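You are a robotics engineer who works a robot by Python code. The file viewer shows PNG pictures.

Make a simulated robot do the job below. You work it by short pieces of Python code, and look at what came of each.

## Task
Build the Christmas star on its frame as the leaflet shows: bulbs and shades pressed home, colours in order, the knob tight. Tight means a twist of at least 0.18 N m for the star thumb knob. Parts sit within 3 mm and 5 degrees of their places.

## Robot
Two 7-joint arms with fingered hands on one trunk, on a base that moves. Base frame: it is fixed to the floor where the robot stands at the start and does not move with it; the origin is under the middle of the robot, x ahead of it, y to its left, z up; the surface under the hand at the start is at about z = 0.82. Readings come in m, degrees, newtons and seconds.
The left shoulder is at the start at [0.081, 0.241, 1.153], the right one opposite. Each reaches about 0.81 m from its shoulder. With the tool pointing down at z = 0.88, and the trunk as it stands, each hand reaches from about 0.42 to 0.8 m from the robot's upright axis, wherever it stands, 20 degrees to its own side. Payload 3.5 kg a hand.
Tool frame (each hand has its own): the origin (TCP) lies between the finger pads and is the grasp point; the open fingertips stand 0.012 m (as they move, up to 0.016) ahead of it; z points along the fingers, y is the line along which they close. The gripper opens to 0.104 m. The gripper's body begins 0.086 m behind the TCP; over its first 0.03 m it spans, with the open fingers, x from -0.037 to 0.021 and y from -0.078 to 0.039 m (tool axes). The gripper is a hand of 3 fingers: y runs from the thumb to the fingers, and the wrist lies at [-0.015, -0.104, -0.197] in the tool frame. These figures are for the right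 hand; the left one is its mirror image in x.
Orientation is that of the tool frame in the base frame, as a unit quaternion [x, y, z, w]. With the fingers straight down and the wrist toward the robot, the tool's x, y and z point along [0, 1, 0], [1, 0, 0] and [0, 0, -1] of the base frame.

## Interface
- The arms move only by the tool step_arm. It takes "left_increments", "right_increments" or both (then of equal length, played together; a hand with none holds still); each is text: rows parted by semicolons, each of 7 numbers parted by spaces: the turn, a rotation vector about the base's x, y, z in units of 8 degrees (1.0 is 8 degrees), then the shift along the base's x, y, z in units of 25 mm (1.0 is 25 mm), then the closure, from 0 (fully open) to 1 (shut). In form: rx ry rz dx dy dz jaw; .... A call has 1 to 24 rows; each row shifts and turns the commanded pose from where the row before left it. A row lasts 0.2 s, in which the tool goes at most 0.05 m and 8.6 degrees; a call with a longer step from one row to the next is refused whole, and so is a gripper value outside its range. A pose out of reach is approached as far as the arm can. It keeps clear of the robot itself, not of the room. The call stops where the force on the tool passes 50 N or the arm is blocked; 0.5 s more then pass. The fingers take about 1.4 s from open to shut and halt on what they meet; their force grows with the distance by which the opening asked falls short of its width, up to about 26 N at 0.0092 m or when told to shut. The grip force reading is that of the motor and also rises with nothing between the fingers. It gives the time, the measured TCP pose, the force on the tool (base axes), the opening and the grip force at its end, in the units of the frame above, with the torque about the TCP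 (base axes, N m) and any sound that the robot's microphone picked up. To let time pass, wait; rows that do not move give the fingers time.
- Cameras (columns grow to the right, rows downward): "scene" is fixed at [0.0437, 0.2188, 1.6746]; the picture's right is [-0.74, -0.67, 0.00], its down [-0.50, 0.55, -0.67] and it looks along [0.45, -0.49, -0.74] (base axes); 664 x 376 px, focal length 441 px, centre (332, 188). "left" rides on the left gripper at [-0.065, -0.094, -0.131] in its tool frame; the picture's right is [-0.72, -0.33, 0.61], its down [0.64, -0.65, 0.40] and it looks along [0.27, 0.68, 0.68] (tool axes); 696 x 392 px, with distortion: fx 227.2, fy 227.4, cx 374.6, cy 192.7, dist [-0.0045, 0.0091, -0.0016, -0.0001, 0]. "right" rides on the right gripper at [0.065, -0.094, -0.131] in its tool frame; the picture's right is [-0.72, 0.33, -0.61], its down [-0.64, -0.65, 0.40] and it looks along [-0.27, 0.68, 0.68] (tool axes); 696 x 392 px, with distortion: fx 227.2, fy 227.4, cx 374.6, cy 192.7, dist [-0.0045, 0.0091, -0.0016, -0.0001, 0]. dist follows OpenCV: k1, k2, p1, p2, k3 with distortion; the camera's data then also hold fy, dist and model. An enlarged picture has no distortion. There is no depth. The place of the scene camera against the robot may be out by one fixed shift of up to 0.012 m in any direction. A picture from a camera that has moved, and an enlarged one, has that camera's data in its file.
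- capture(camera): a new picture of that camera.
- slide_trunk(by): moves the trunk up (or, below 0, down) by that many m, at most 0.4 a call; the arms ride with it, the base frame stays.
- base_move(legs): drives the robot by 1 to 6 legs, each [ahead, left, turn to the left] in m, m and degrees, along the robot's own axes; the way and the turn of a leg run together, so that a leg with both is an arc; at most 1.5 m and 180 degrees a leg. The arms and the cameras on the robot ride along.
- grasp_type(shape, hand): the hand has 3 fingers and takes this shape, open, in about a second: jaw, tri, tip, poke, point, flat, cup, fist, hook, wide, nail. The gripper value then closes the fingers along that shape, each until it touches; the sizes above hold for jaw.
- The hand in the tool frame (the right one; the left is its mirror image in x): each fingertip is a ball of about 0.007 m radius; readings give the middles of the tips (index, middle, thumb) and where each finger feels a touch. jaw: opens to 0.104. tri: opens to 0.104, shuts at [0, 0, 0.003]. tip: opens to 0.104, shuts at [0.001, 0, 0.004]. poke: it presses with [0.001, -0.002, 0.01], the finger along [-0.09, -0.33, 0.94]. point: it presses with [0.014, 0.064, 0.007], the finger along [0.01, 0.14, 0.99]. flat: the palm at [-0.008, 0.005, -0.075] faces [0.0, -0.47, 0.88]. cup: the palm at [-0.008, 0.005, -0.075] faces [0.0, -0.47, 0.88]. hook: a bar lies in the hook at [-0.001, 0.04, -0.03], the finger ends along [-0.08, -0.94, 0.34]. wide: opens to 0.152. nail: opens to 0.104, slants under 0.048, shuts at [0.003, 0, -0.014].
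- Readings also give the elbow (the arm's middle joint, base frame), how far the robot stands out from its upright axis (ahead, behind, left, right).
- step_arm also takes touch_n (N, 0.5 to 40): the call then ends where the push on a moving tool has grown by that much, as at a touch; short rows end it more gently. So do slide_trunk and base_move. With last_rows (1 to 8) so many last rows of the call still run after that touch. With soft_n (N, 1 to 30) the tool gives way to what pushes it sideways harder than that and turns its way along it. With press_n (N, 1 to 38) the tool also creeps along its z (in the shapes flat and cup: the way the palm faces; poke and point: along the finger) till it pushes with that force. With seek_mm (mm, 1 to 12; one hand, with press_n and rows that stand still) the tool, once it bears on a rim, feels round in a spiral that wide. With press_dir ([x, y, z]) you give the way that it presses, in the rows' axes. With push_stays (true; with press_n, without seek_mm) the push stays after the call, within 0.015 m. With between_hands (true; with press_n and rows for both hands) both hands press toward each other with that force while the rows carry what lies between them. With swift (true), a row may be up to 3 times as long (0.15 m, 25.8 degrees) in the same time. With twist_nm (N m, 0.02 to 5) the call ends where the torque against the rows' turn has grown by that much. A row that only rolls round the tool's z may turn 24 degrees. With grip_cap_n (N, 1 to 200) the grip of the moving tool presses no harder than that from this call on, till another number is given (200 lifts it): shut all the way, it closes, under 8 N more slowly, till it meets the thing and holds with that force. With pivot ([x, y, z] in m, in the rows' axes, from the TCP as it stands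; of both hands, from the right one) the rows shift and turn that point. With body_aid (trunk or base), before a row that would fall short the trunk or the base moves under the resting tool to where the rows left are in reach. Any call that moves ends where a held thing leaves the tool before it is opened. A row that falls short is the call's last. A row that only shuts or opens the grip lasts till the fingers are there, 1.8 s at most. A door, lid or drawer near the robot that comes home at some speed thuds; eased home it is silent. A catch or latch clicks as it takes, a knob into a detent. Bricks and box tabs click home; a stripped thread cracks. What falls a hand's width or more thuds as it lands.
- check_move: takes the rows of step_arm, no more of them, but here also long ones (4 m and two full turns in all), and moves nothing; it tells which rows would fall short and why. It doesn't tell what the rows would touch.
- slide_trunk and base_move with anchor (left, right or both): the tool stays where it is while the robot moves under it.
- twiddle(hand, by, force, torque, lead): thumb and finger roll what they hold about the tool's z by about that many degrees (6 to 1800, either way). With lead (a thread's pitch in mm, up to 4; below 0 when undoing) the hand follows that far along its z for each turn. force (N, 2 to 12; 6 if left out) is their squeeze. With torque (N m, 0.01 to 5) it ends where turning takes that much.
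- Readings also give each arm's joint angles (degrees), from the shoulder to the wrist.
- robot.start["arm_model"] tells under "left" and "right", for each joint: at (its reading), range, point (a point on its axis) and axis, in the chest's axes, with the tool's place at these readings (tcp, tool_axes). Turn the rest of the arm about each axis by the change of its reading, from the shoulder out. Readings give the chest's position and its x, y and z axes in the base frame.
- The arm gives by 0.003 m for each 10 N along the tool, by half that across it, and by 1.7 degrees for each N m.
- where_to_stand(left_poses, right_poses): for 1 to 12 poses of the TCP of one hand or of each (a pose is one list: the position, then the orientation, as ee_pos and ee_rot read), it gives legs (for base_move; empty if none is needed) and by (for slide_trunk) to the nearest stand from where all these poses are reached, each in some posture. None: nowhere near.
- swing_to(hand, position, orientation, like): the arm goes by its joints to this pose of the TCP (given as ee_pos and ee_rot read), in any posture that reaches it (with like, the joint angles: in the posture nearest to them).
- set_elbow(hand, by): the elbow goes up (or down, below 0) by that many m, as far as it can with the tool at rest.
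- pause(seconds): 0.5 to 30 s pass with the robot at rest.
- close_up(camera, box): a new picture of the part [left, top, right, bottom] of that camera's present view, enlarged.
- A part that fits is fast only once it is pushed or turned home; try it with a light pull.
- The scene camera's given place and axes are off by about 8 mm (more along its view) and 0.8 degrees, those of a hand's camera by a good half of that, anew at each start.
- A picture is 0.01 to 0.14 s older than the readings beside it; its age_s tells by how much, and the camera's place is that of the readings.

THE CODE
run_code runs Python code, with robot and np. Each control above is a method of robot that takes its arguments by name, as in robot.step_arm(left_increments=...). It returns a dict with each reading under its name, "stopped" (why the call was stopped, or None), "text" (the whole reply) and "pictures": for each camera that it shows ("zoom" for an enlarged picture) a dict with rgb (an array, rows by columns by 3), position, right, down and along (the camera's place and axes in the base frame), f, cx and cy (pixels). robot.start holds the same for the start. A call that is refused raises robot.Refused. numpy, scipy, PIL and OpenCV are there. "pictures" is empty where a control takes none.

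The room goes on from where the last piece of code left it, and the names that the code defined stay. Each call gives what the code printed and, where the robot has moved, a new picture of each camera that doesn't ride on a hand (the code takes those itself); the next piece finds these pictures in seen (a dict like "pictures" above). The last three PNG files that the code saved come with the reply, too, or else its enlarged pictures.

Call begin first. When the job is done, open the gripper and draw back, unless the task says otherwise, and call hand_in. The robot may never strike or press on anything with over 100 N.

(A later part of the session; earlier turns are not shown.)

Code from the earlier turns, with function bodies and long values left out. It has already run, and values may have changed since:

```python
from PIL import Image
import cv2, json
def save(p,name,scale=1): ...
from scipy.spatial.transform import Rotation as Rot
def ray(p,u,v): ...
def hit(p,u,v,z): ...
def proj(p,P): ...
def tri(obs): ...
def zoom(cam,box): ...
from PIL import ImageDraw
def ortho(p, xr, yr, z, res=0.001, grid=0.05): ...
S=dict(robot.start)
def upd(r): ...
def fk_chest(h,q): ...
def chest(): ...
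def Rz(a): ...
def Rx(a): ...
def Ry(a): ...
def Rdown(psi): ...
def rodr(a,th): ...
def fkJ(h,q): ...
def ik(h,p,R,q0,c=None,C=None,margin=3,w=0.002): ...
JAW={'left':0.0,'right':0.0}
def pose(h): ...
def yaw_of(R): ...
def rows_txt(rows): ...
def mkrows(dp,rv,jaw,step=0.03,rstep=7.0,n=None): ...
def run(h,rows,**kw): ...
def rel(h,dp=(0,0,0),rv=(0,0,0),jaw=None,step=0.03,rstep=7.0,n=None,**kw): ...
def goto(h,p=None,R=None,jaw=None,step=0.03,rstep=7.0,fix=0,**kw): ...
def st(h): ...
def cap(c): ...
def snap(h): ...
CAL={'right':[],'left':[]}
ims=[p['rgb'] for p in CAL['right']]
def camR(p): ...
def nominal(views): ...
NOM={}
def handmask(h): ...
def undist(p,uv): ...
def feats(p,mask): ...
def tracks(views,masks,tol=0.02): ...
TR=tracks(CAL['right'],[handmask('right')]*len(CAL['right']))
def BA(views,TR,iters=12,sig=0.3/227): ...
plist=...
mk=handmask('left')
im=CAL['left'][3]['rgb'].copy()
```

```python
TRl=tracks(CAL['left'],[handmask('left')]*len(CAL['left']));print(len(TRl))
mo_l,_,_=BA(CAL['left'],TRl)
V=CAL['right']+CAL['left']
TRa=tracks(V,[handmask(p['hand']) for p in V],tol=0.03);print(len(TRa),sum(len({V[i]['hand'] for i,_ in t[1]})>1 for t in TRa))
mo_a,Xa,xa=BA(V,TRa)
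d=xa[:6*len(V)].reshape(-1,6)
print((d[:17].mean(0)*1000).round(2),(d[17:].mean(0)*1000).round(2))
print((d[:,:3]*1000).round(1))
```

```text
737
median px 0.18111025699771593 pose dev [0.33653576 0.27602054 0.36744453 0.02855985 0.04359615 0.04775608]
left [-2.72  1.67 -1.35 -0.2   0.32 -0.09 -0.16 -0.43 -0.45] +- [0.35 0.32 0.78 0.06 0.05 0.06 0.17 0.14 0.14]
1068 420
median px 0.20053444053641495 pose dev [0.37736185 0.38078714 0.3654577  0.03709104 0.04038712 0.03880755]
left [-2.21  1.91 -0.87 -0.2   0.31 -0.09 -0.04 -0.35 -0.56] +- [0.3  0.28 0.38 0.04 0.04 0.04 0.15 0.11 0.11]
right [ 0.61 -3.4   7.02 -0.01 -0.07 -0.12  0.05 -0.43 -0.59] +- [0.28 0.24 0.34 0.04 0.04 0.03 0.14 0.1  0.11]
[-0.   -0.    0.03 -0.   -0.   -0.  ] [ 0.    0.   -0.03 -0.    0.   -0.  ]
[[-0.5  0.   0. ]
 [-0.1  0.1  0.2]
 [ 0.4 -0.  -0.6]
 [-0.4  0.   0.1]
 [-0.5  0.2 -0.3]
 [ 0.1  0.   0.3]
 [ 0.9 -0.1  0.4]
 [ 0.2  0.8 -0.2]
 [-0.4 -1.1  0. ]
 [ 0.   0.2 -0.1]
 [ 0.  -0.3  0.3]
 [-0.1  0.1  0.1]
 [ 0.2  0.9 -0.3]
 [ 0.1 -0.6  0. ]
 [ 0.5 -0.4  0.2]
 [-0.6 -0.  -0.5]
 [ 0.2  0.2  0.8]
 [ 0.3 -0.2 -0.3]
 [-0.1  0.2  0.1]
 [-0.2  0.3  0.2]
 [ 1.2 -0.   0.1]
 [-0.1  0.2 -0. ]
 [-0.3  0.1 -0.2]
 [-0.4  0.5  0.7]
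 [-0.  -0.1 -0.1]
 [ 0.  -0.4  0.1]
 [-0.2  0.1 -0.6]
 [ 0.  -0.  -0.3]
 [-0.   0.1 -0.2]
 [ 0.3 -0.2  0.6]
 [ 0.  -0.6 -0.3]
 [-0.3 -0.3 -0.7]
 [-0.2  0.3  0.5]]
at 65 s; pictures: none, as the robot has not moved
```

```python
MOUNT={}
for h,m in [('left',np.r_[-2.35e-3,1.85e-3,-1.0e-3,np.radians([-0.2,0.31,-0.09])]),('right',np.r_[0.5e-3,-3.2e-3,7.3e-3,np.radians([-0.01,-0.08,-0.12])])]:
    t,Rm=NOM[h];MOUNT[h]=(t+Rm@m[:3],Rm@Rot.from_rotvec(m[3:6]).as_matrix())
print(MOUNT)
def fused(p,h):
    pp,RR=pose(h) if 'tcp' not in p else p['tcp'];t,Rm=NOM[h]
    Rf=Rot.from_matrix([RR,camR(p)@Rm.T]).mean().as_matrix()
    return 0.7*pp+0.3*(p['position']-Rf@t),Rf
def setpose(p,tp,tR):
    t,Rm=MOUNT[p['hand']];q=dict(p);q['position']=tp+tR@t;Q=tR@Rm
    q['right'],q['down'],q['along']=Q.T;q['T']=(tp,tR);return q
def fixcam(p,h):
    p=dict(p);p['hand']=h;tp,tR=fused(p,h);q=setpose(p,tp,tR);q['cx']=p['cx']-0.5;q['cy']=p['cy']-0.5;return q
def look(h): return fixcam(cap(h),h)
def zoomat(h,P,w=200,full=None):
    if full is None: full=look(h)
    uv=proj(full,P)
    c=(uv.min(0)+uv.max(0))/2;ext=uv.max(0)-uv.min(0)
    w=min(696,max(w,ext[0]*1.1,ext[1]*1.1*696/392));hh=w*392/696
    l=np.clip(c[0]-w/2,0,696-w);t=np.clip(c[1]-hh/2,0,392-hh)
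    return fixcam(zoom(h,[round(l),round(t),round(l+w),round(t+hh)]),h)
def settle(): upd(robot.pause(seconds=0.5))
goto('left',[0.42,0.25,1.10],Rdown(0))
TV=[];SV=[]
for pos,psi in [((0.46,-0.33,0.92),0),((0.40,-0.26,0.92),40),((0.43,-0.2,0.92),75)]:
    goto('right',pos,Rdown(psi));settle()
    TV.append(zoomat('right',[[0.31,-0.235,0.82],[0.44,-0.26,0.82],[0.33,-0.2,0.82],[0.32,-0.27,0.82]] if psi==0 else [[0.33,-0.16,0.82],[0.465,-0.175,0.82],[0.355,-0.125,0.82],[0.345,-0.19,0.82]]))
    SV.append(zoomat('right',[[0.48,-0.215,0.82],[0.59,-0.27,0.84],[0.46,-0.28,0.82]],w=140))
    st('right')
for i in range(3): Image.fromarray(np.vstack([TV[i]['rgb'],SV[i]['rgb']])).resize((1044,1170),Image.LANCZOS).save('z%d.png'%(i+1))
```

```text
{'left': (array([-0.06259979, -0.09501739, -0.13300987]), array([[-0.72139141,  0.63896328,  0.26705873],
       [-0.32916458, -0.65564682,  0.67954244],
       [ 0.60929887,  0.40230981,  0.68330206]])), 'right': (array([ 0.06425418, -0.08636514, -0.1277419 ]), array([[-0.71820115, -0.64215532, -0.26799937],
       [ 0.32849209, -0.65242289,  0.68296217],
       [-0.61341671,  0.40246854,  0.67951381]]))}
right t 68.7 p [ 0.4602 -0.3309  0.9209] yaw -0.24 tilt 0.16 F [-0.3, 0.1, -0.1] M [0.01, -0.02, -0.06] gap 0.1038 grip 0.1
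right t 70.8 p [ 0.4013 -0.2563  0.9232] yaw 40.05 tilt 0.51 F [-0.2, 0.0, 0.8] M [0.0, -0.02, -0.03] gap 0.1038 grip 0.0
right t 72.6 p [ 0.4297 -0.2005  0.9198] yaw 75.05 tilt 0.57 F [-0.4, 0.5, 0.1] M [-0.02, 0.01, -0.03] gap 0.1038 grip 0.1
at 73 s; pictures: scene, z1.png, z2.png, z3.png
```

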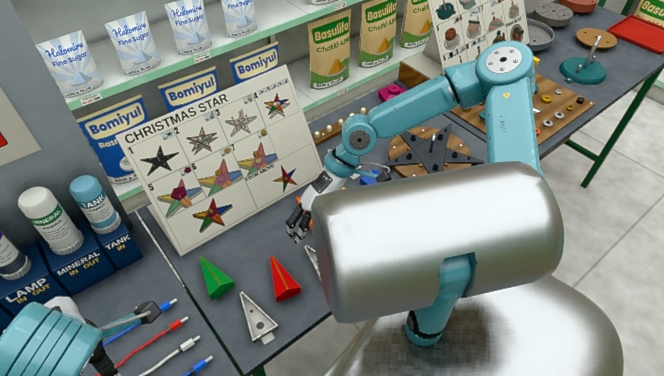

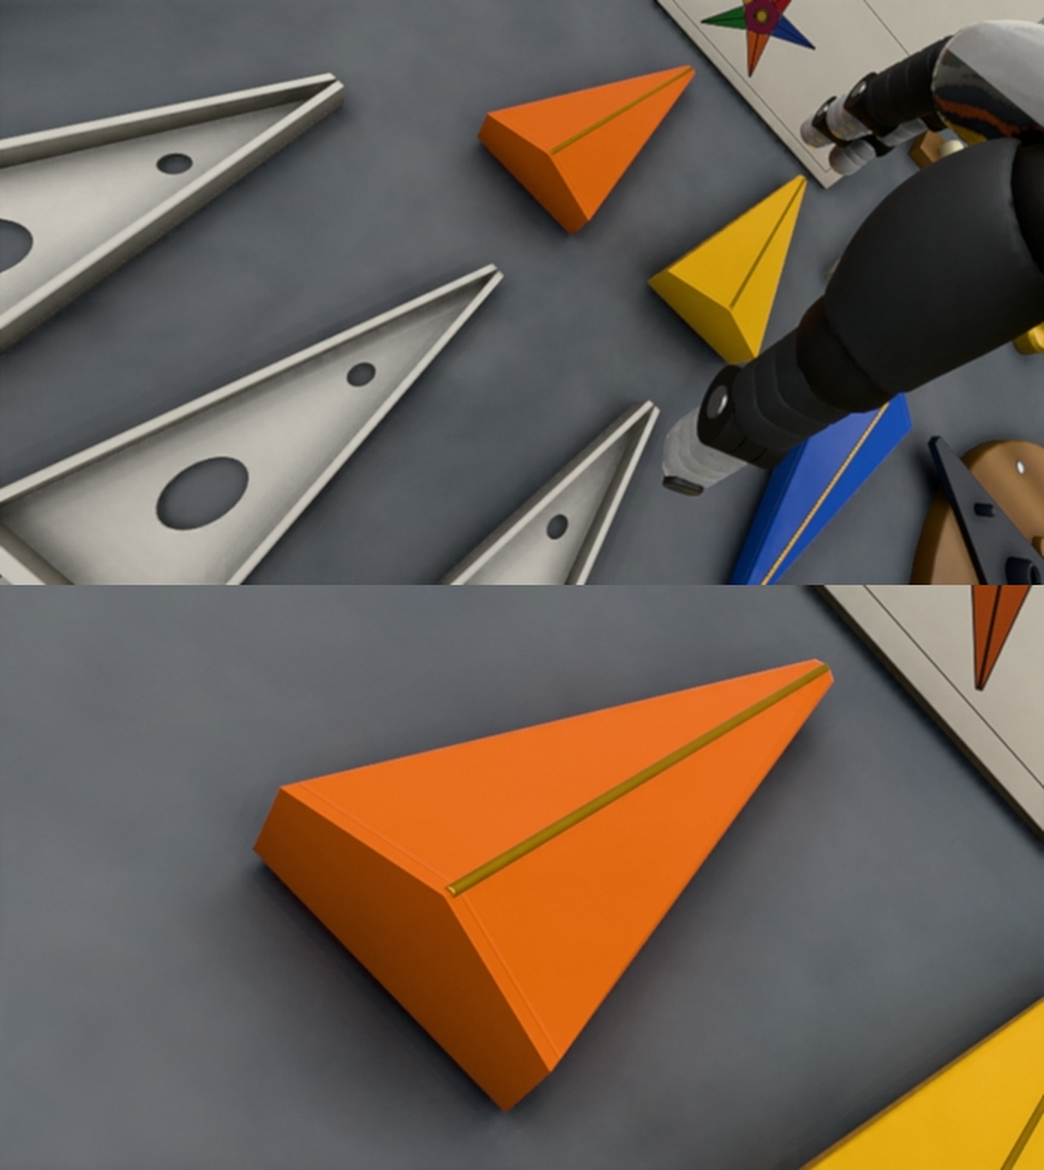

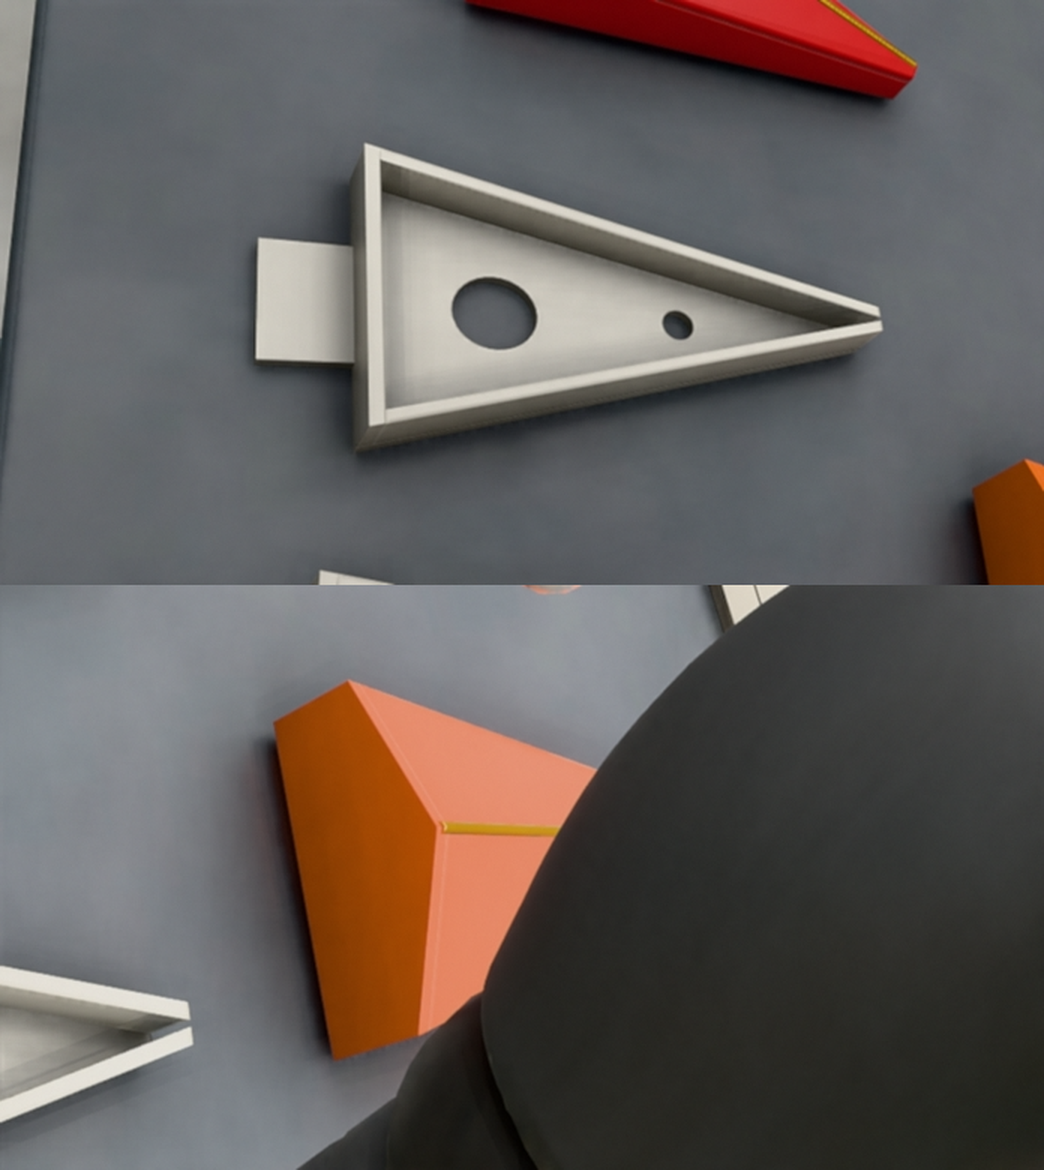

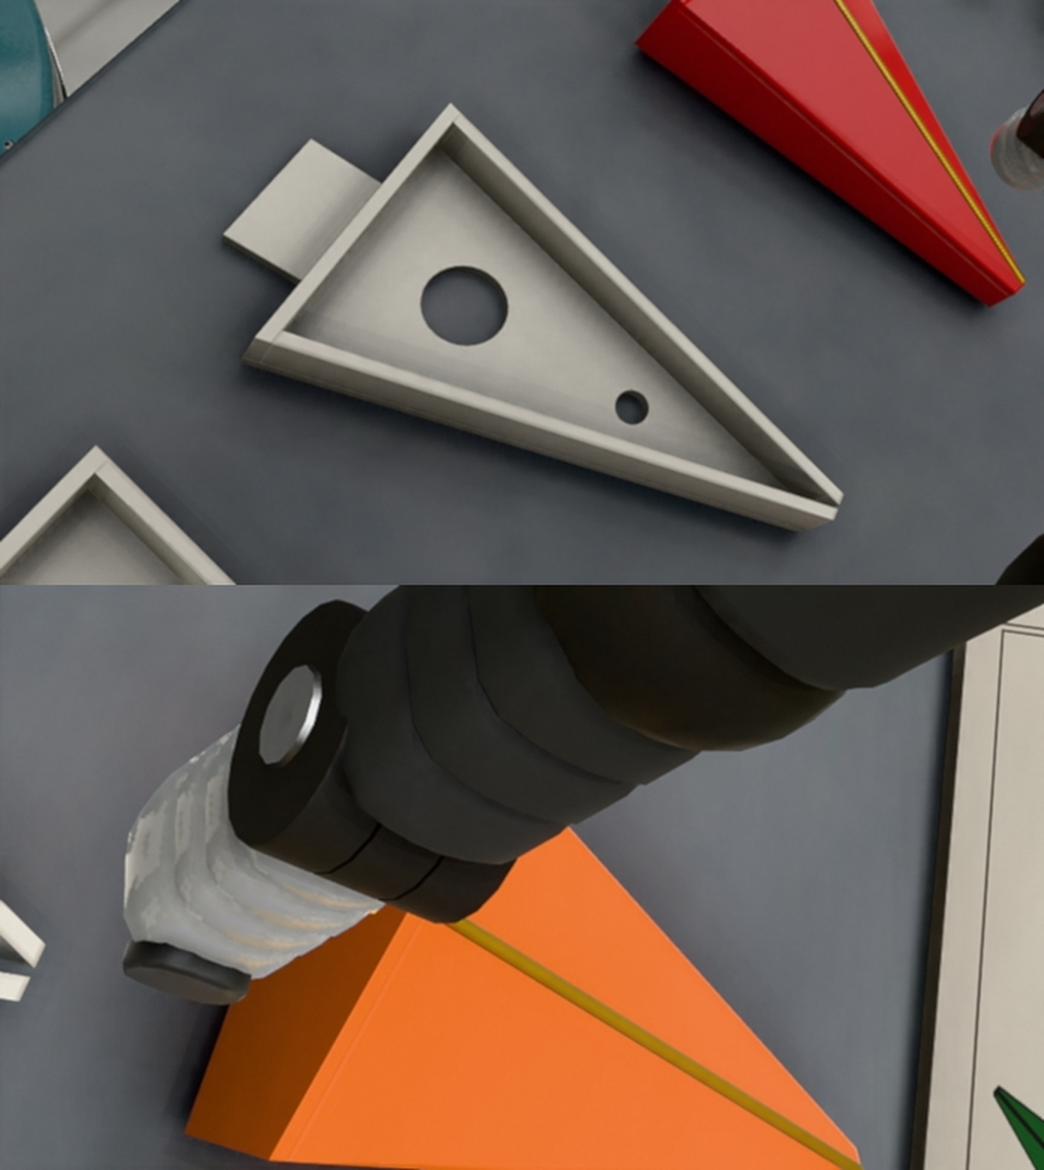

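```python
def T(obs,s=1.5):
    X,res=tri([(p,u/s-0.5,v/s-0.5) for p,u,v in obs]);return X,max(res)
a,b,c=TV
pts={'cornerL_top':[(b,365,143),(c,451,102)],'cornerR_top':[(b,370,426),(c,257,337)],'cornerR_bot':[(b,356,452),(c,242,360)],
'tipL':[(a,331,73),(b,878,307),(c,843,495)],'tipR':[(a,344,86),(b,882,330),(c,835,519)],'big':[(b,494,313),(c,464,305)],'small':[(a,174,163),(b,678,325),(c,632,407)],
'tabL':[(b,258,237),(c,311,139)],'tabR':[(b,256,359),(c,223,235)]}
TP={}
for k,o in pts.items():
    X,e=T(o);TP[k]=X;print(k,(X*1000).round(1),round(e*1000,2))
o=(TP['cornerL_top']+TP['cornerR_top'])/2;ax=(TP['tipL']+TP['tipR'])/2-o;ang=np.degrees(np.arctan2(ax[1],ax[0]));print(ang)
for k,X in TP.items(): print(k,(Rz(-ang)@(X-o)*1000).round(1))
a,b,c=SV;d=585
pts={'Ltop':[(a,282,787-d),(b,349,680-d),(c,569,828-d)],'Lbot':[(a,253,850-d),(b,274,722-d)],'Rbot':[(a,506,1111-d),(b,334,1059-d),(c,186,1133-d)],'Rtop':[(a,552,1070-d),(c,272,1160-d)],'ridge':[(a,446,892-d),(b,438,829-d)]}
SP={}
for k,ob in pts.items():
    X,e=T(ob);SP[k]=X;print(k,(X*1000).round(1),round(e*1000,2))
```

```text
cornerL_top [ 357.6 -136.8  837.4] 0.25
cornerR_top [ 348.4 -192.1  836.9] 0.3
cornerR_bot [ 348.3 -192.6  825.4] 0.24
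tipL [ 458.8 -180.   837.5] 0.88
tipR [ 457.7 -185.9  837.8] 0.76
big [ 376.8 -168.5  826. ] 0.43
small [ 413.5 -175.5  827.2] 0.64
tabL [ 340.  -150.3  826.3] 0.43
tabR [ 336.1 -173.9  826.5] 0.44
-9.988849490929049
cornerL_top [-0.3 28.   0.3]
cornerR_top [  0.3 -28.   -0.3]
cornerR_bot [  0.3 -28.6 -11.7]
tipL [106.9   3.    0.4]
tipR [106.8  -3.    0.7]
big [ 24.2   0.1 -11.1]
small [61.5 -0.4 -9.9]
tabL [-15.2  11.7 -10.8]
tabR [-15.  -12.2 -10.6]
Ltop [ 457.6 -237.   886.9] 15.75
Lbot [ 474.4 -226.   829.7] 0.67
Rbot [ 464.1 -280.4  829.1] 0.83
Rtop [ 462.8 -280.6  853.4] 0.02
ridge [ 470.5 -253.1  862.9] 0.31
at 73 s; pictures: none, as the robot has not moved
```

```python
from scipy.ndimage import map_coordinates, gaussian_filter
def seg(a,b,n=12,nrm=None,br=None,m=0.06):
    a=np.array(a,float);b=np.array(b,float);t=np.linspace(m,1-m,n)[:,None]
    P=a+(b-a)*t;Tn=np.tile((b-a)/np.linalg.norm(b-a),(n,1))
    z=np.zeros((n,3))
    return np.hstack([P,Tn,z+(0 if nrm is None else np.array(nrm)),z+(0 if br is None else np.array(br))])
def circ(c,r,n=20,nrm=0,br=0):
    a=np.linspace(0,2*np.pi,n,endpoint=False);d=np.c_[np.cos(a),np.sin(a),0*a]
    return np.hstack([np.array(c)+r*d,np.c_[-d[:,1],d[:,0],0*a],nrm*d,br*d])
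def xf(E,p,R):
    E=E.reshape(-1,4,3)@R.T;E[:,0]+=p;return E.reshape(-1,12)
def tray_model(s,cam=None):
    L,wb,wt,h,t,fl,xb,rb,xs,rs,tl,tw=s
    E=[]
    al=np.arctan2(wb-wt,L);ti=t/np.cos(al)
    for g in(1,-1):
        n=np.array([np.sin(al),g*np.cos(al),0])
        E.append(seg([0,g*wb,h],[L,g*wt,h],24,None,-n))
        E.append(seg([t,g*(wb-t*np.tan(al)-ti),h],[L*0.93,g*(wb-L*.93*np.tan(al)-ti),h],18,None,n))
        E.append(seg([0,g*wb,0],[L,g*wt,0],12,n,None))
        E.append(seg([-tl,g*tw,fl],[-tl*.5,g*tw,fl],4,None,[0,-g,0]))
    E.append(seg([0,wb,h],[0,-wb,h],16,None,[1,0,0]))
    E.append(seg([t,wb-2*ti,h],[t,-wb+2*ti,h],12,None,[-1,0,0]))
    E.append(seg([-tl,tw,fl],[-tl,-tw,fl],8,None,[1,0,0]))
    E.append(seg([L,wt,h],[L,-wt,h],2,None,[-1,0,0],m=0.2))
    E.append(circ([xb,0,fl],rb,24,0,1));E.append(circ([xs,0,fl],rs,14,0,1))
    return np.vstack(E)
def prep(p):
    if '_f' not in p: p['_f']=gaussian_filter(p['rgb'].astype(np.float32),(0.8,0.8,0))
    return p['_f']
def measure(p,E,rng,thr=2.0):
    im=prep(p);P=E[:,:3];uv=proj(p,P);t=proj(p,P+E[:,3:6]*1e-4)-uv;t/=np.linalg.norm(t,axis=1)[:,None]+1e-12;n=np.c_[-t[:,1],t[:,0]]
    view=p['position']-P;view/=np.linalg.norm(view,axis=1)[:,None]
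    vis=(np.abs(E[:,6:9]).sum(1)==0)|((view*E[:,6:9]).sum(1)>0.12)
    H,W=im.shape[:2];vis&=(uv[:,0]>3)&(uv[:,0]<W-4)&(uv[:,1]>3)&(uv[:,1]<H-4)&((P-p['position'])@p['along']>0.02)
    if 'occ' in p:
        vis&=~p['occ'](P,uv)
    pol=np.sign(((proj(p,P+E[:,9:12]*1e-4)-uv)*n).sum(1))
    s=np.arange(-rng-1,rng+1.01,0.5);prof=0
    for o in(-1.5,0,1.5):
        q=uv[:,None]+s[None,:,None]*n[:,None]+o*t[:,None]
        prof=prof+np.stack([map_coordinates(im[...,c],[q[...,1],q[...,0]],order=1,mode='nearest') for c in range(3)],-1)/3
    g=prof[:,2:]-prof[:,:-2];s=s[1:-1]
    mag=np.where(pol[:,None]!=0,np.maximum(g.mean(-1)*pol[:,None],0),np.sqrt((g**2).mean(-1)))
    pk=(mag[:,1:-1]>=mag[:,:-2])&(mag[:,1:-1]>=mag[:,2:])
    sc=np.sqrt(mag[:,1:-1])*pk*np.exp(-0.5*(s[1:-1]/rng)**2*1.5);k=sc.argmax(1)+1;i=np.arange(len(k))
    a,b,c=mag[i,k-1],mag[i,k],mag[i,k+1];off=s[k]+0.5*np.clip(0.5*(a-c)/(a-2*b+c-1e-9),-1,1)
    ok=vis&(b>thr)&(sc.max(1)>0)
    return ok,uv+off[:,None]*n,n,vis
def edgefit(views,fun,x0,sig,ranges=(10,6,4,2.5,2),thr=2.0,verbose=True,camsig=None):
    # fun(x,view)-> edges in the world; sig: prior sd per parameter (0 = fixed)
    x0=np.array(x0,float);sig=np.array(sig,float);fr=np.where(sig>0)[0];nv=len(views)
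    y=np.zeros(len(fr)+(6*nv if camsig else 0))
    def un(y):
        x=x0.copy();x[fr]+=y[:len(fr)]*sig[fr];vs=views
        if camsig:
            vs=[]
            for p,d in zip(views,y[len(fr):].reshape(-1,6)):
                q=dict(p);Q=Rot.from_rotvec(d[3:]*np.radians(camsig[1])).as_matrix();q['position']=p['position']+d[:3]*camsig[0]
                for k in('right','down','along'):q[k]=Q@p[k]
                vs.append(q)
        return x,vs
    for p in views:prep(p)
    for rng in ranges:
        x,vs=un(y);ms=[measure(p,fun(x,p),rng,thr) for p in vs];w=None
        def rr(y):
            x,vs=un(y)
            return np.concatenate([((proj(p,fun(x,p)[m[0],:3])-m[1][m[0]])*m[2][m[0]]).sum(1) for p,m in zip(vs,ms)])
        for it in range(4):
            r=rr(y);k=max(0.6,rng/4);w=1/(1+(r/k)**2)/0.7**2
            J=np.stack([(rr(y+1e-3*e)-r)/1e-3 for e in np.eye(len(y))],1)
            Hh=J.T@(J*w[:,None])+np.eye(len(y));y=y-np.linalg.solve(Hh,J.T@(w*r)+y)
    r=rr(y);x,vs=un(y);sd=np.zeros(len(x));sd[fr]=np.sqrt(np.diag(np.linalg.inv(Hh)))[:len(fr)]*sig[fr]
    if verbose: print('edges',len(r),'of',sum(m[3].sum() for m in ms),'inl',(np.abs(r)<1).sum(),'med %.2f'%np.median(np.abs(r)))
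    return x,sd,vs
def overlay(p,E,s=1.5,col=(0,255,0),im=None):
    if im is None: im=Image.fromarray(p['rgb']).resize((int(p['rgb'].shape[1]*s),int(p['rgb'].shape[0]*s)),Image.LANCZOS)
    d=ImageDraw.Draw(im)
    E=np.atleast_2d(E)
    if E.shape[1]==12:
        v=p['position']-E[:,:3];E=E[(np.abs(E[:,6:9]).sum(1)==0)|((v*E[:,6:9]).sum(1)>0)]
    for u,v in (proj(p,E[:,:3])+0.5)*s: d.ellipse([u-1.2,v-1.2,u+1.2,v+1.2],fill=col)
    return im
def stack(ims,name):
    W=max(i.width for i in ims);o=Image.new('RGB',(W,sum(i.height for i in ims)));y=0
    for i in ims:o.paste(i,(0,y));y+=i.height
    o.save(name)
def PR(x): return np.array(x[:3]),Rz(x[3])@Ry(x[4])@Rx(x[5])
TRAY=np.array([107,28.2,3,12,2.5,1.5,24.2,7.5,61.5,3,15,12])/1000
x0=np.r_[o[0],o[1],0.8252,-10,0,0,TRAY]
x,sd,vs=edgefit(TV,lambda x,p:xf(tray_model(x[6:]),*PR(x)),x0,[.002,.002,.002,2,0,0]+[.001]*12,ranges=(5,4,3,2,2),camsig=(0.0004,0.06))
print(x[:6].round(4),(x[6:]*1000).round(2),(sd[6:]*1000).round(2))
stack([overlay(p,xf(tray_model(x[6:]),*PR(x))) for p in vs[1:]],'z1.png')
```

```text
edges 457 of 457 inl 456 med 0.08
[ 0.3526 -0.1653  0.825  -9.6257  0.      0.    ] [106.87  28.07   2.99  13.08   2.45   2.29  24.37   7.86  61.68   3.4
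  14.92  11.85] [0.5  0.14 0.05 0.16 0.03 0.16 0.12 0.05 0.29 0.04 0.09 0.07]
at 73 s; pictures: z1.png
```

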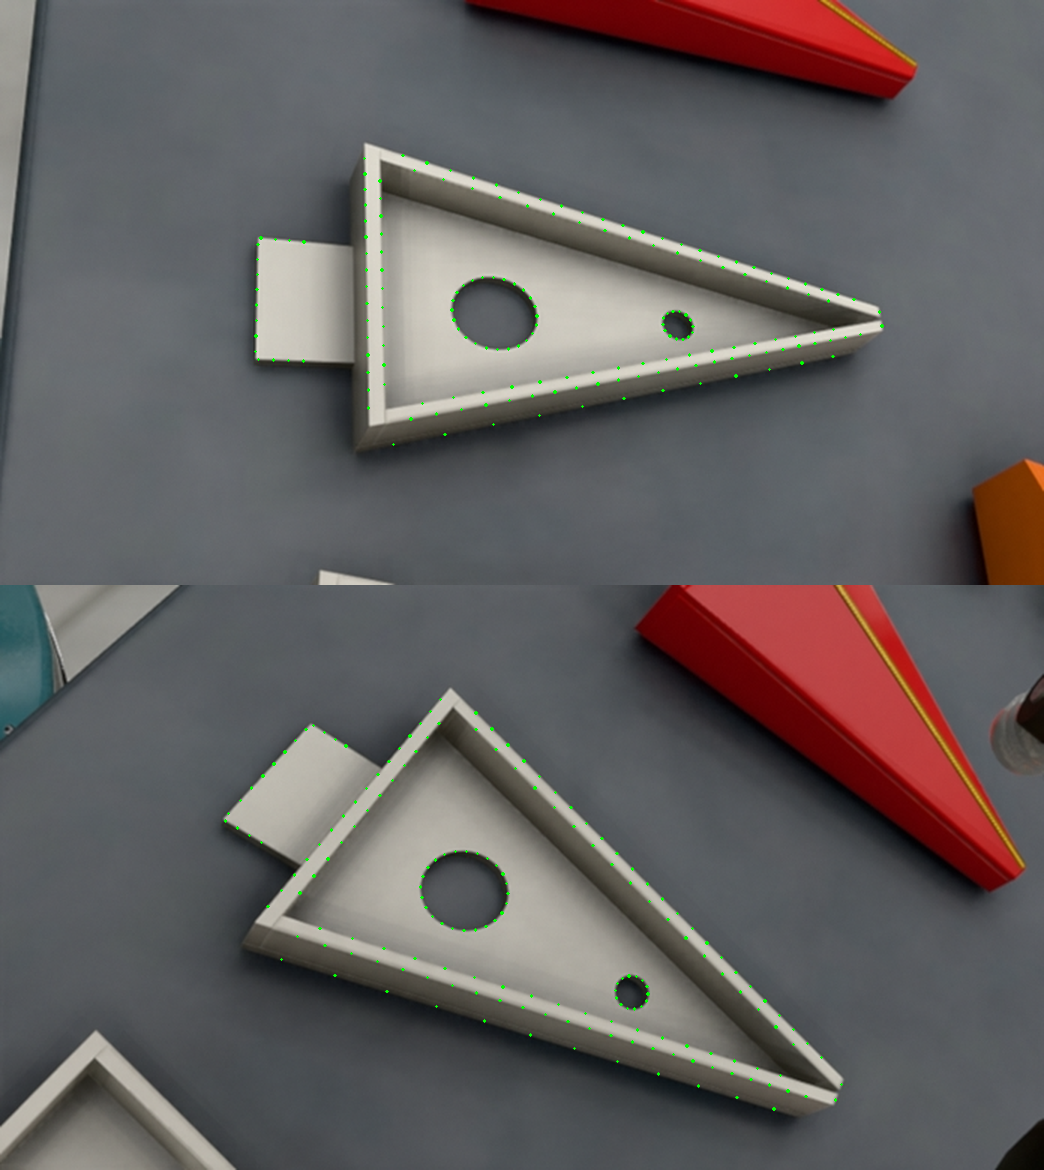

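```python
TRAY=x[6:].copy();ZT=0.825
goto('right',[0.45,-0.22,1.0],Rdown(60))
goto('left',[0.45,0.10,1.02],Rdown(-60))
FT={};ims=[]
for shp in ['jaw','tri','tip','nail']:
    r=upd(robot.grasp_type(shape=shp,hand='right'));JAW['right']=0
    for j in [0,0.3,0.5,0.6,0.7,0.8,0.9]:
        rel('right',jaw=j);settle()
        FT[shp,j]=(S['right_finger_gap'],np.array(S['right_fingertips']))
        print(shp,j,S['right_finger_gap'],(np.array(S['right_fingertips'])*1000).round(1).tolist(),S['right_grasp_force'])
        if j==0.6:
            pp,RR=pose('right');ims.append(np.hstack([cap('right')['rgb'][:390],zoomat('left',[pp+[0,0,0.03]],w=170)['rgb'][:390]]))
    rel('right',jaw=0)
Image.fromarray(np.vstack(ims)).save('z1.png')
```

```text
jaw 0 0.1038 [[5.7, 58.1, 3.1], [-11.3, 58.6, 4.1], [-0.2, -59.1, 2.3]] 0.0
jaw 0.3 0.0717 [[6.4, 42.8, 4.0], [-10.6, 44.5, 4.5], [0.2, -44.9, 3.5]] 0.1
jaw 0.5 0.0516 [[5.6, 32.8, 3.7], [-10.8, 32.2, 3.6], [-0.7, -34.5, 2.4]] 0.1
jaw 0.6 0.0404 [[6.3, 28.5, 3.6], [-11.3, 27.6, 4.0], [-0.2, -28.6, 2.5]] 0.0
jaw 0.7 0.0315 [[5.5, 22.5, 4.6], [-10.9, 23.2, 4.4], [0.3, -22.9, 3.1]] 0.0
jaw 0.8 0.0194 [[6.3, 16.9, 4.1], [-11.4, 17.8, 3.5], [0.9, -18.3, 3.4]] 0.0
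jaw 0.9 0.009 [[6.3, 12.1, 4.1], [-11.7, 12.4, 4.4], [0.2, -13.2, 3.3]] 0.1
tri 0 0.0955 [[9.4, 58.1, 2.8], [-9.1, 58.2, 3.9], [0.7, -59.0, 1.5]] 0.1
tri 0.3 0.0718 [[8.1, 43.5, 3.6], [-9.0, 43.7, 4.5], [-0.2, -45.0, 2.9]] 0.1
tri 0.5 0.0514 [[8.6, 33.5, 4.2], [-8.7, 32.3, 4.2], [0.1, -34.8, 3.3]] 0.1
tri 0.6 0.0403 [[8.8, 28.4, 4.4], [-8.5, 28.1, 3.9], [-1.1, -27.3, 2.8]] 0.1
tri 0.7 0.0317 [[9.1, 22.7, 3.9], [-9.0, 23.4, 3.8], [0.4, -24.2, 2.7]] 0.0
tri 0.8 0.02 [[9.3, 16.8, 4.4], [-9.2, 16.6, 3.4], [0.2, -17.9, 2.8]] 0.2
tri 0.9 0.0109 [[8.9, 12.0, 4.1], [-8.4, 11.8, 4.3], [0.3, -13.7, 2.7]] 0.0
tip 0 0.0948 [[-0.9, 54.0, 4.1], [-8.7, -4.3, -47.7], [0.9, -60.2, 1.0]] 0.1
tip 0.3 0.0735 [[-0.1, 42.2, 4.3], [-8.7, -4.3, -47.7], [0.0, -44.3, 3.1]] 0.0
tip 0.5 0.0513 [[0.2, 33.0, 3.7], [-8.7, -4.3, -47.7], [0.3, -34.5, 3.1]] 0.0
tip 0.6 0.0424 [[0.6, 27.9, 4.0], [-9.5, -3.3, -46.7], [-0.1, -28.3, 2.8]] 0.1
tip 0.7 0.0291 [[-0.1, 23.2, 3.8], [-8.7, -3.9, -48.4], [0.0, -23.3, 3.3]] 0.1
tip 0.8 0.0206 [[-0.1, 16.7, 4.7], [-8.7, -4.1, -47.0], [0.1, -17.9, 2.9]] 0.0
tip 0.9 0.0087 [[0.6, 12.4, 4.0], [-8.9, -3.6, -47.2], [-0.1, -13.2, 3.5]] 0.0
nail 0 0.1041 [[0.9, 58.1, 2.2], [-8.9, -3.6, -47.2], [-0.2, -59.9, 1.5]] 0.2
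nail 0.3 0.0758 [[0.3, 43.0, 4.0], [-8.9, -3.6, -47.2], [0.4, -43.9, 2.6]] 0.1
nail 0.5 0.0523 [[0.0, 32.8, -11.1], [-8.7, -4.2, -47.4], [0.3, -34.7, -12.0]] 0.0
nail 0.6 0.0419 [[2.0, 27.9, -14.7], [-8.7, -4.2, -47.4], [0.9, -28.6, -14.9]] 0.1
nail 0.7 0.0316 [[2.7, 22.6, -13.8], [-8.7, -4.2, -47.4], [1.9, -22.6, -15.0]] 0.1
nail 0.8 0.0211 [[2.6, 18.3, -13.4], [-8.7, -3.1, -47.1], [2.2, -18.7, -14.9]] 0.1
nail 0.9 0.0098 [[2.8, 13.7, -13.2], [-9.4, -4.2, -46.6], [2.6, -12.5, -14.9]] 0.1
at 141 s; pictures: scene, z1.png
```

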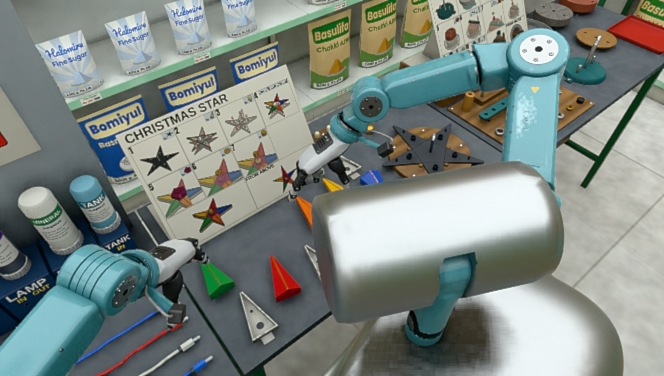

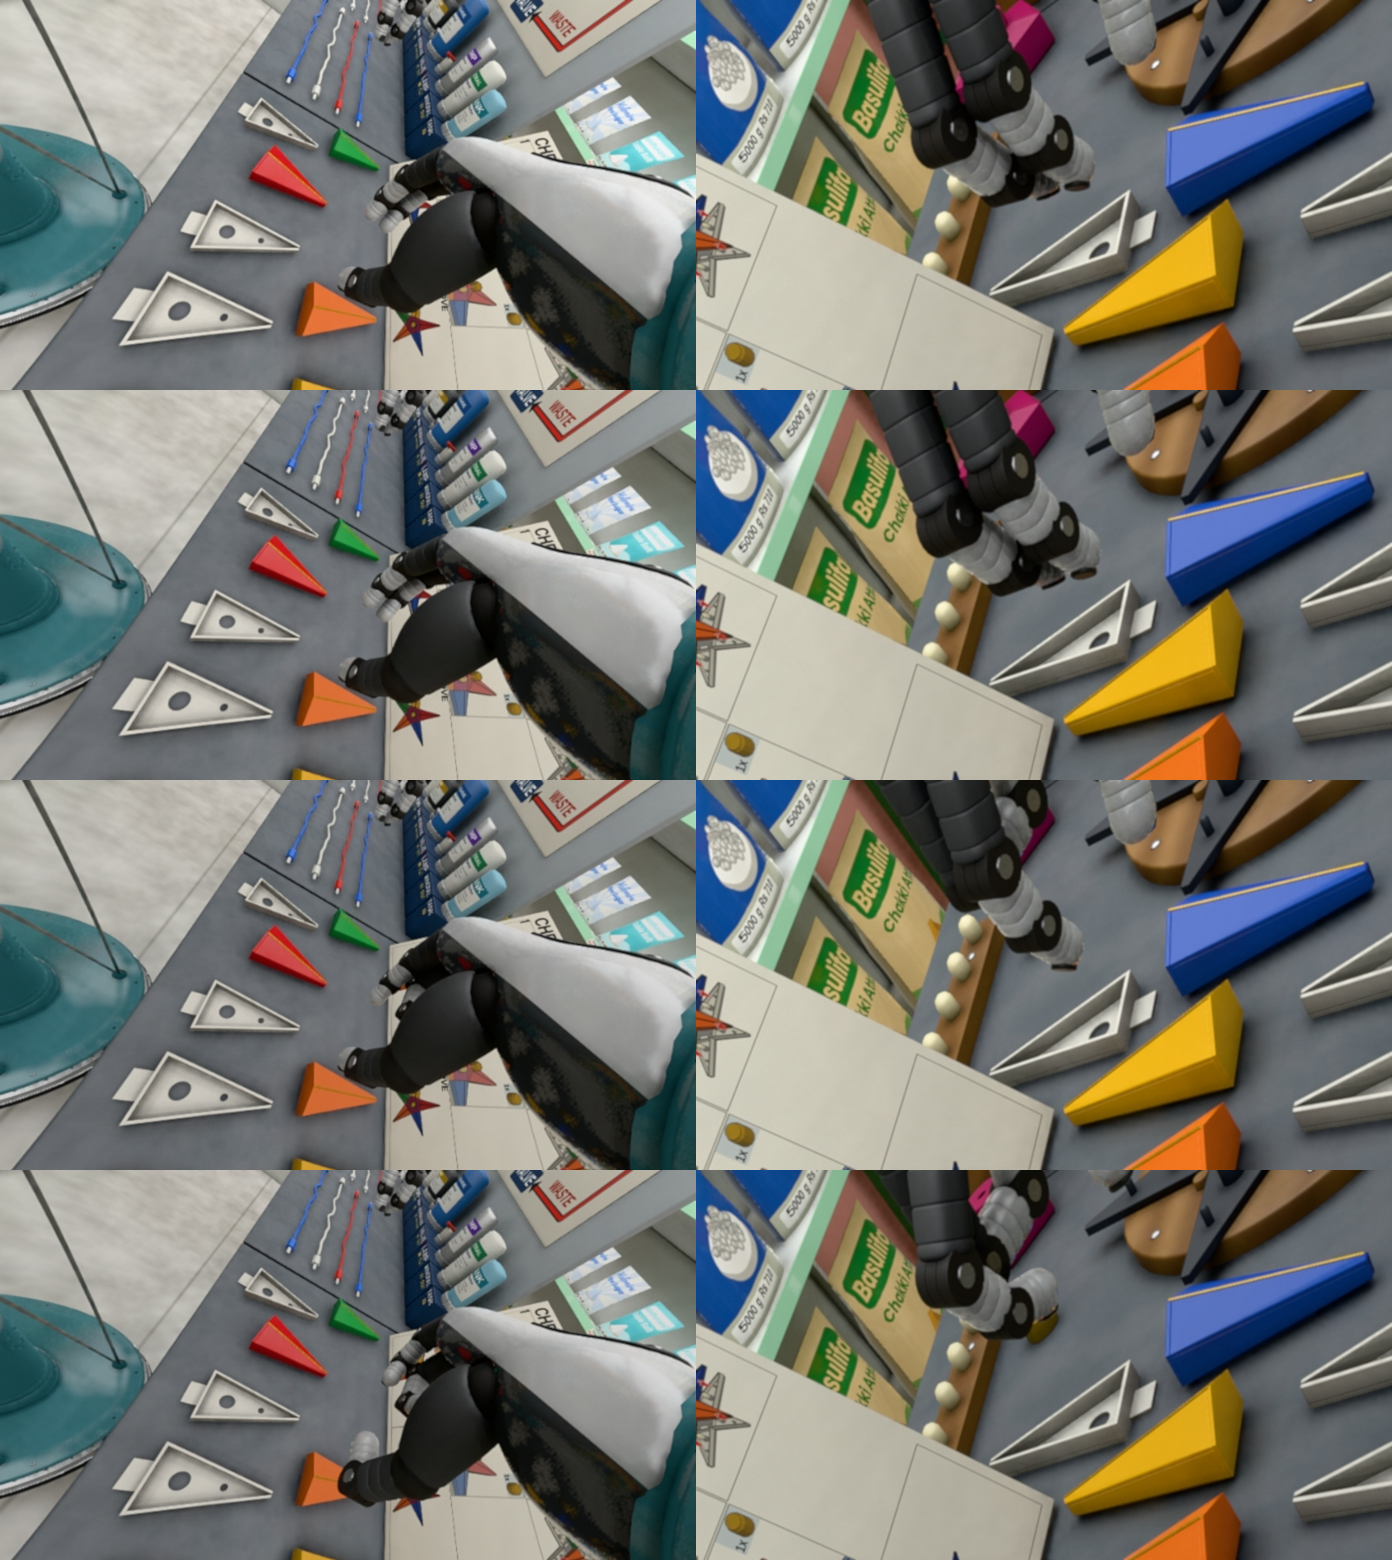

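```python
upd(robot.grasp_type(shape='tri',hand='right'));JAW['right']=0
goto('right',[0.45,-0.25,1.02],Rdown(20));goto('left',[0.42,0.25,1.08],Rdown(-10))
TH=-9.7
def uv2w(u,v): return (Rz(TH)@[u,v,0])[:2]
def w2uv(p): return (Rz(-TH)@[p[0],p[1],0])[:2]
def drive(u,v,hd=0):
    x,y,h=S['robot x, y, heading'];d=Rz(-h)@np.r_[uv2w(u,v)-[x,y],0];dh=TH+hd-h
    legs=[]
    if np.linalg.norm(d)>0.004: legs.append([float(d[0]),float(d[1]),0])
    if abs(dh)>1: legs.append([0,0,float(dh)])
    if not legs: return
    r=upd(robot.base_move(legs=legs));print('base',S['robot x, y, heading'],w2uv(S['robot x, y, heading']).round(3),r['stopped']);return r
r=drive(-0.03,-0.33);print(r['text'])
pr=look('right');pl=look('left')
ortho(pr,(0.2,0.8),(-0.95,-0.1),0.838,0.0007).save('z1.png');ortho(pl,(0.2,0.8),(-0.75,0.1),0.838,0.0007).save('z2.png')
```

```text
base [-0.0865, -0.3103, -9.4] [-0.033 -0.32 ] None
t: 150.6
left_ee_pos: [0.3696, -0.1348, 1.0803]
left_ee_rot: [0.817, 0.576, -0.002, 0.002]
left_wrist_force: [0.3, 0.5, 0.1]
left_moment: [0.02, 0.0, 0.0]
left_finger_gap: 0.1035
left_grasp_force: 0.0
left_shape: jaw
left_fingertips: [[-0.0065, 0.0583, 0.0027], [0.0109, 0.0588, 0.0041], [0.0, -0.0583, 0.0023]]
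left_joint angles: [122.5, 72.3, -84.5, 135.9, 84.3, -81.9, 55.2]
left_elbow: [0.1854, 0.1667, 1.2016]
right_ee_pos: [0.3187, -0.632, 1.0184]
right_ee_rot: [0.639, 0.769, -0.001, 0.001]
right_wrist_force: [-0.6, 0.4, 0.0]
right_moment: [0.0, 0.0, 0.02]
right_finger_gap: 0.0974
right_grasp_force: 0.0
right_shape: tri
right_fingertips: [[0.0085, 0.0582, 0.003], [-0.0077, 0.0589, 0.0043], [0.0004, -0.0586, 0.0007]]
right_joint angles: [-6.5, 132.9, 13.8, 131.8, 86.7, -28.8, 49.6]
right_elbow: [0.0049, -0.7899, 1.3459]
trunk travel left (down, up): [-0.251, 0.503]
robot x, y, heading: [-0.0865, -0.3103, -9.4]
stands out: [0.528, 0.24, 0.582, 0.533]
chest position: [-0.0241, -0.3222, 1.1573]
chest axes: [[0.9719, -0.1626, -0.1703], [0.165, 0.9863, -0.0002], [0.168, -0.0279, 0.9854]]
at 151 s; pictures: scene, z1.png, z2.png
```

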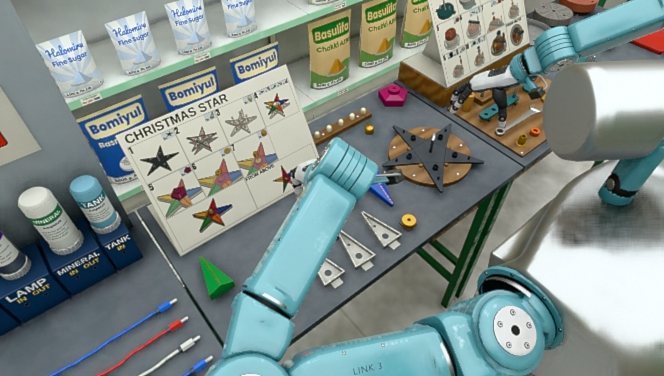

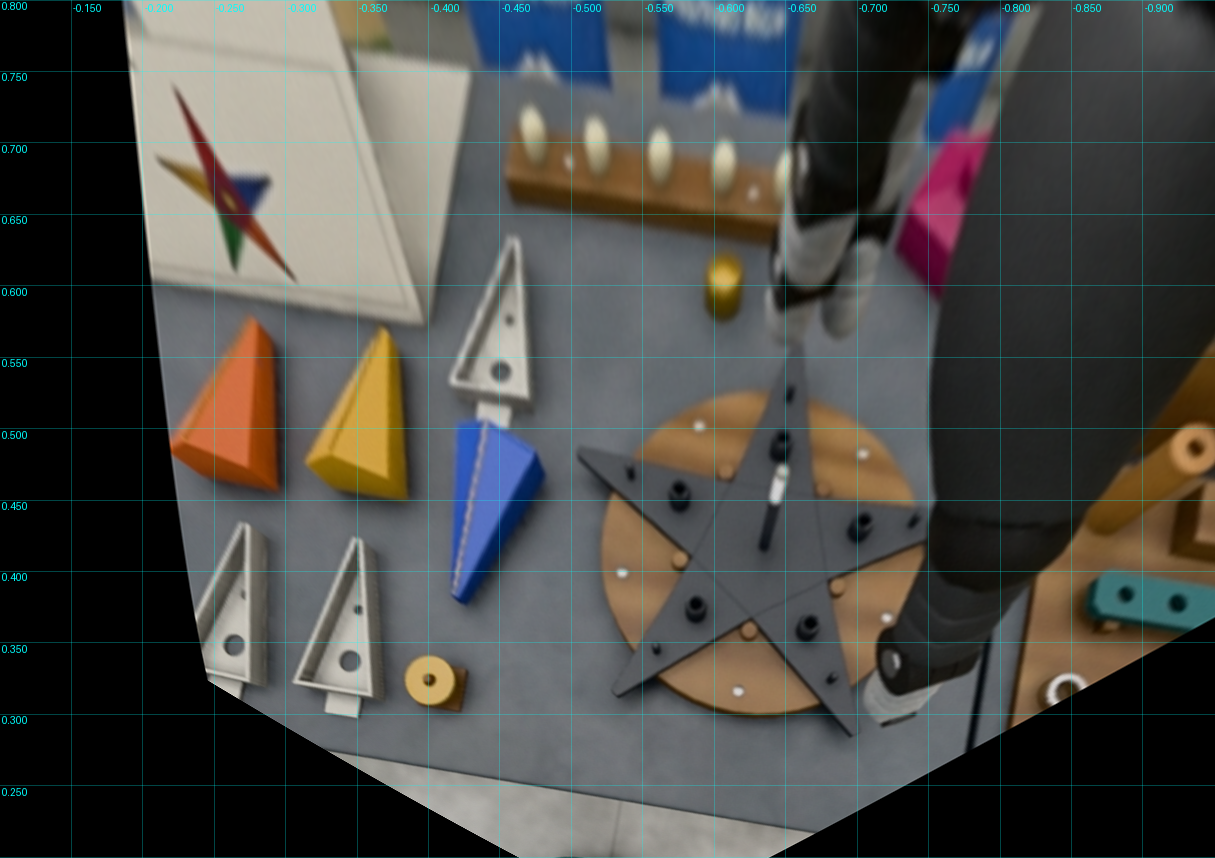

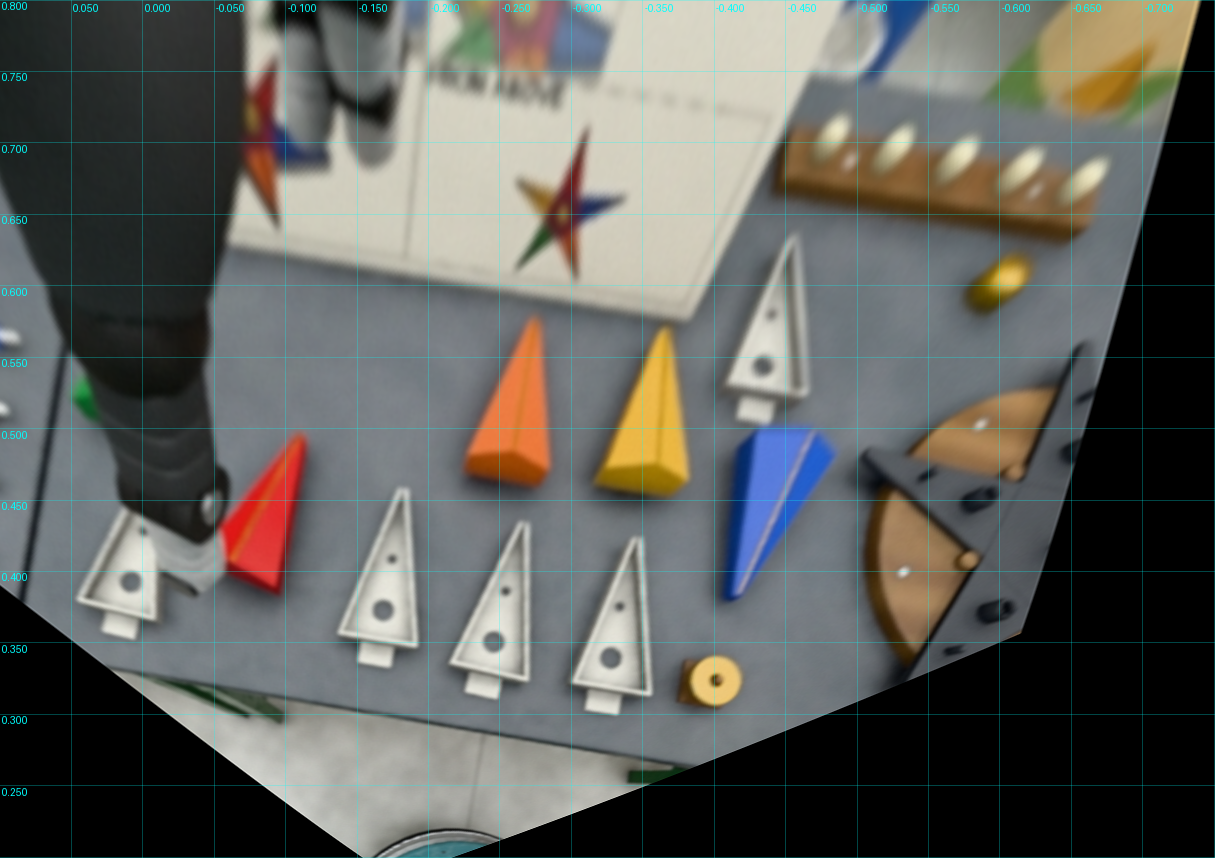

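```python
FC=np.array([0.415,-0.635,0.84])
def viewpose(h,P,psi,off=(0.10,0.03,0.14)):
    R=Rdown(psi);off=np.array(off)*([1,1,1] if h=='right' else [-1,1,1]);return np.array(P)-R@off,R
FV=[];FZ=[]
for psi in [10,55,100]:
    p,R=viewpose('right',FC,psi);r=goto('right',p,R);settle();st('right');print(S['right_elbow'],S['right_joint angles'])
    FV.append(zoomat('right',[FC+Rz(TH+72*k)@[0.14,0,0] for k in range(5)]))
    FZ.append(zoomat('right',[FC+Rz(TH+72*k)@[0.075,0,0.01] for k in range(5)]))
for i in range(3): stack([Image.fromarray(p['rgb']).resize((1044,585),Image.LANCZOS) for p in(FV[i],FZ[i])],'z%d.png'%(i+1))
```

```text
right t 154.7 p [ 0.4017 -0.7424  0.9822] yaw 10.14 tilt 0.26 F [-0.2, -0.5, 0.0] M [-0.02, 0.01, 0.02] gap 0.0974 grip 0.1
[0.0452, -0.8199, 1.2842] [-27.8, 125.4, 22.3, 102.4, 107.5, -29.3, 10.8]
right t 157.2 p [ 0.4795 -0.7152  0.9778] yaw 54.98 tilt 0.26 F [1.0, 0.5, -0.4] M [-0.02, 0.0, -0.01] gap 0.0974 grip 0.0
[0.1497, -0.7853, 1.2045] [-64.3, 137.3, 61.0, 57.2, 143.4, -62.2, -65.3]
right t 158.7 p [ 0.4898 -0.6953  0.981 ] yaw 67.51 tilt 0.23 F [0.3, 0.1, 0.9] M [0.0, -0.03, 0.02] gap 0.0974 grip 0.0
[0.1875, -0.7497, 1.1995] [-67.6, 146.5, 60.4, 42.5, 150.7, -73.8, -79.9]
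at 159 s; pictures: scene, z1.png, z2.png, z3.png
```

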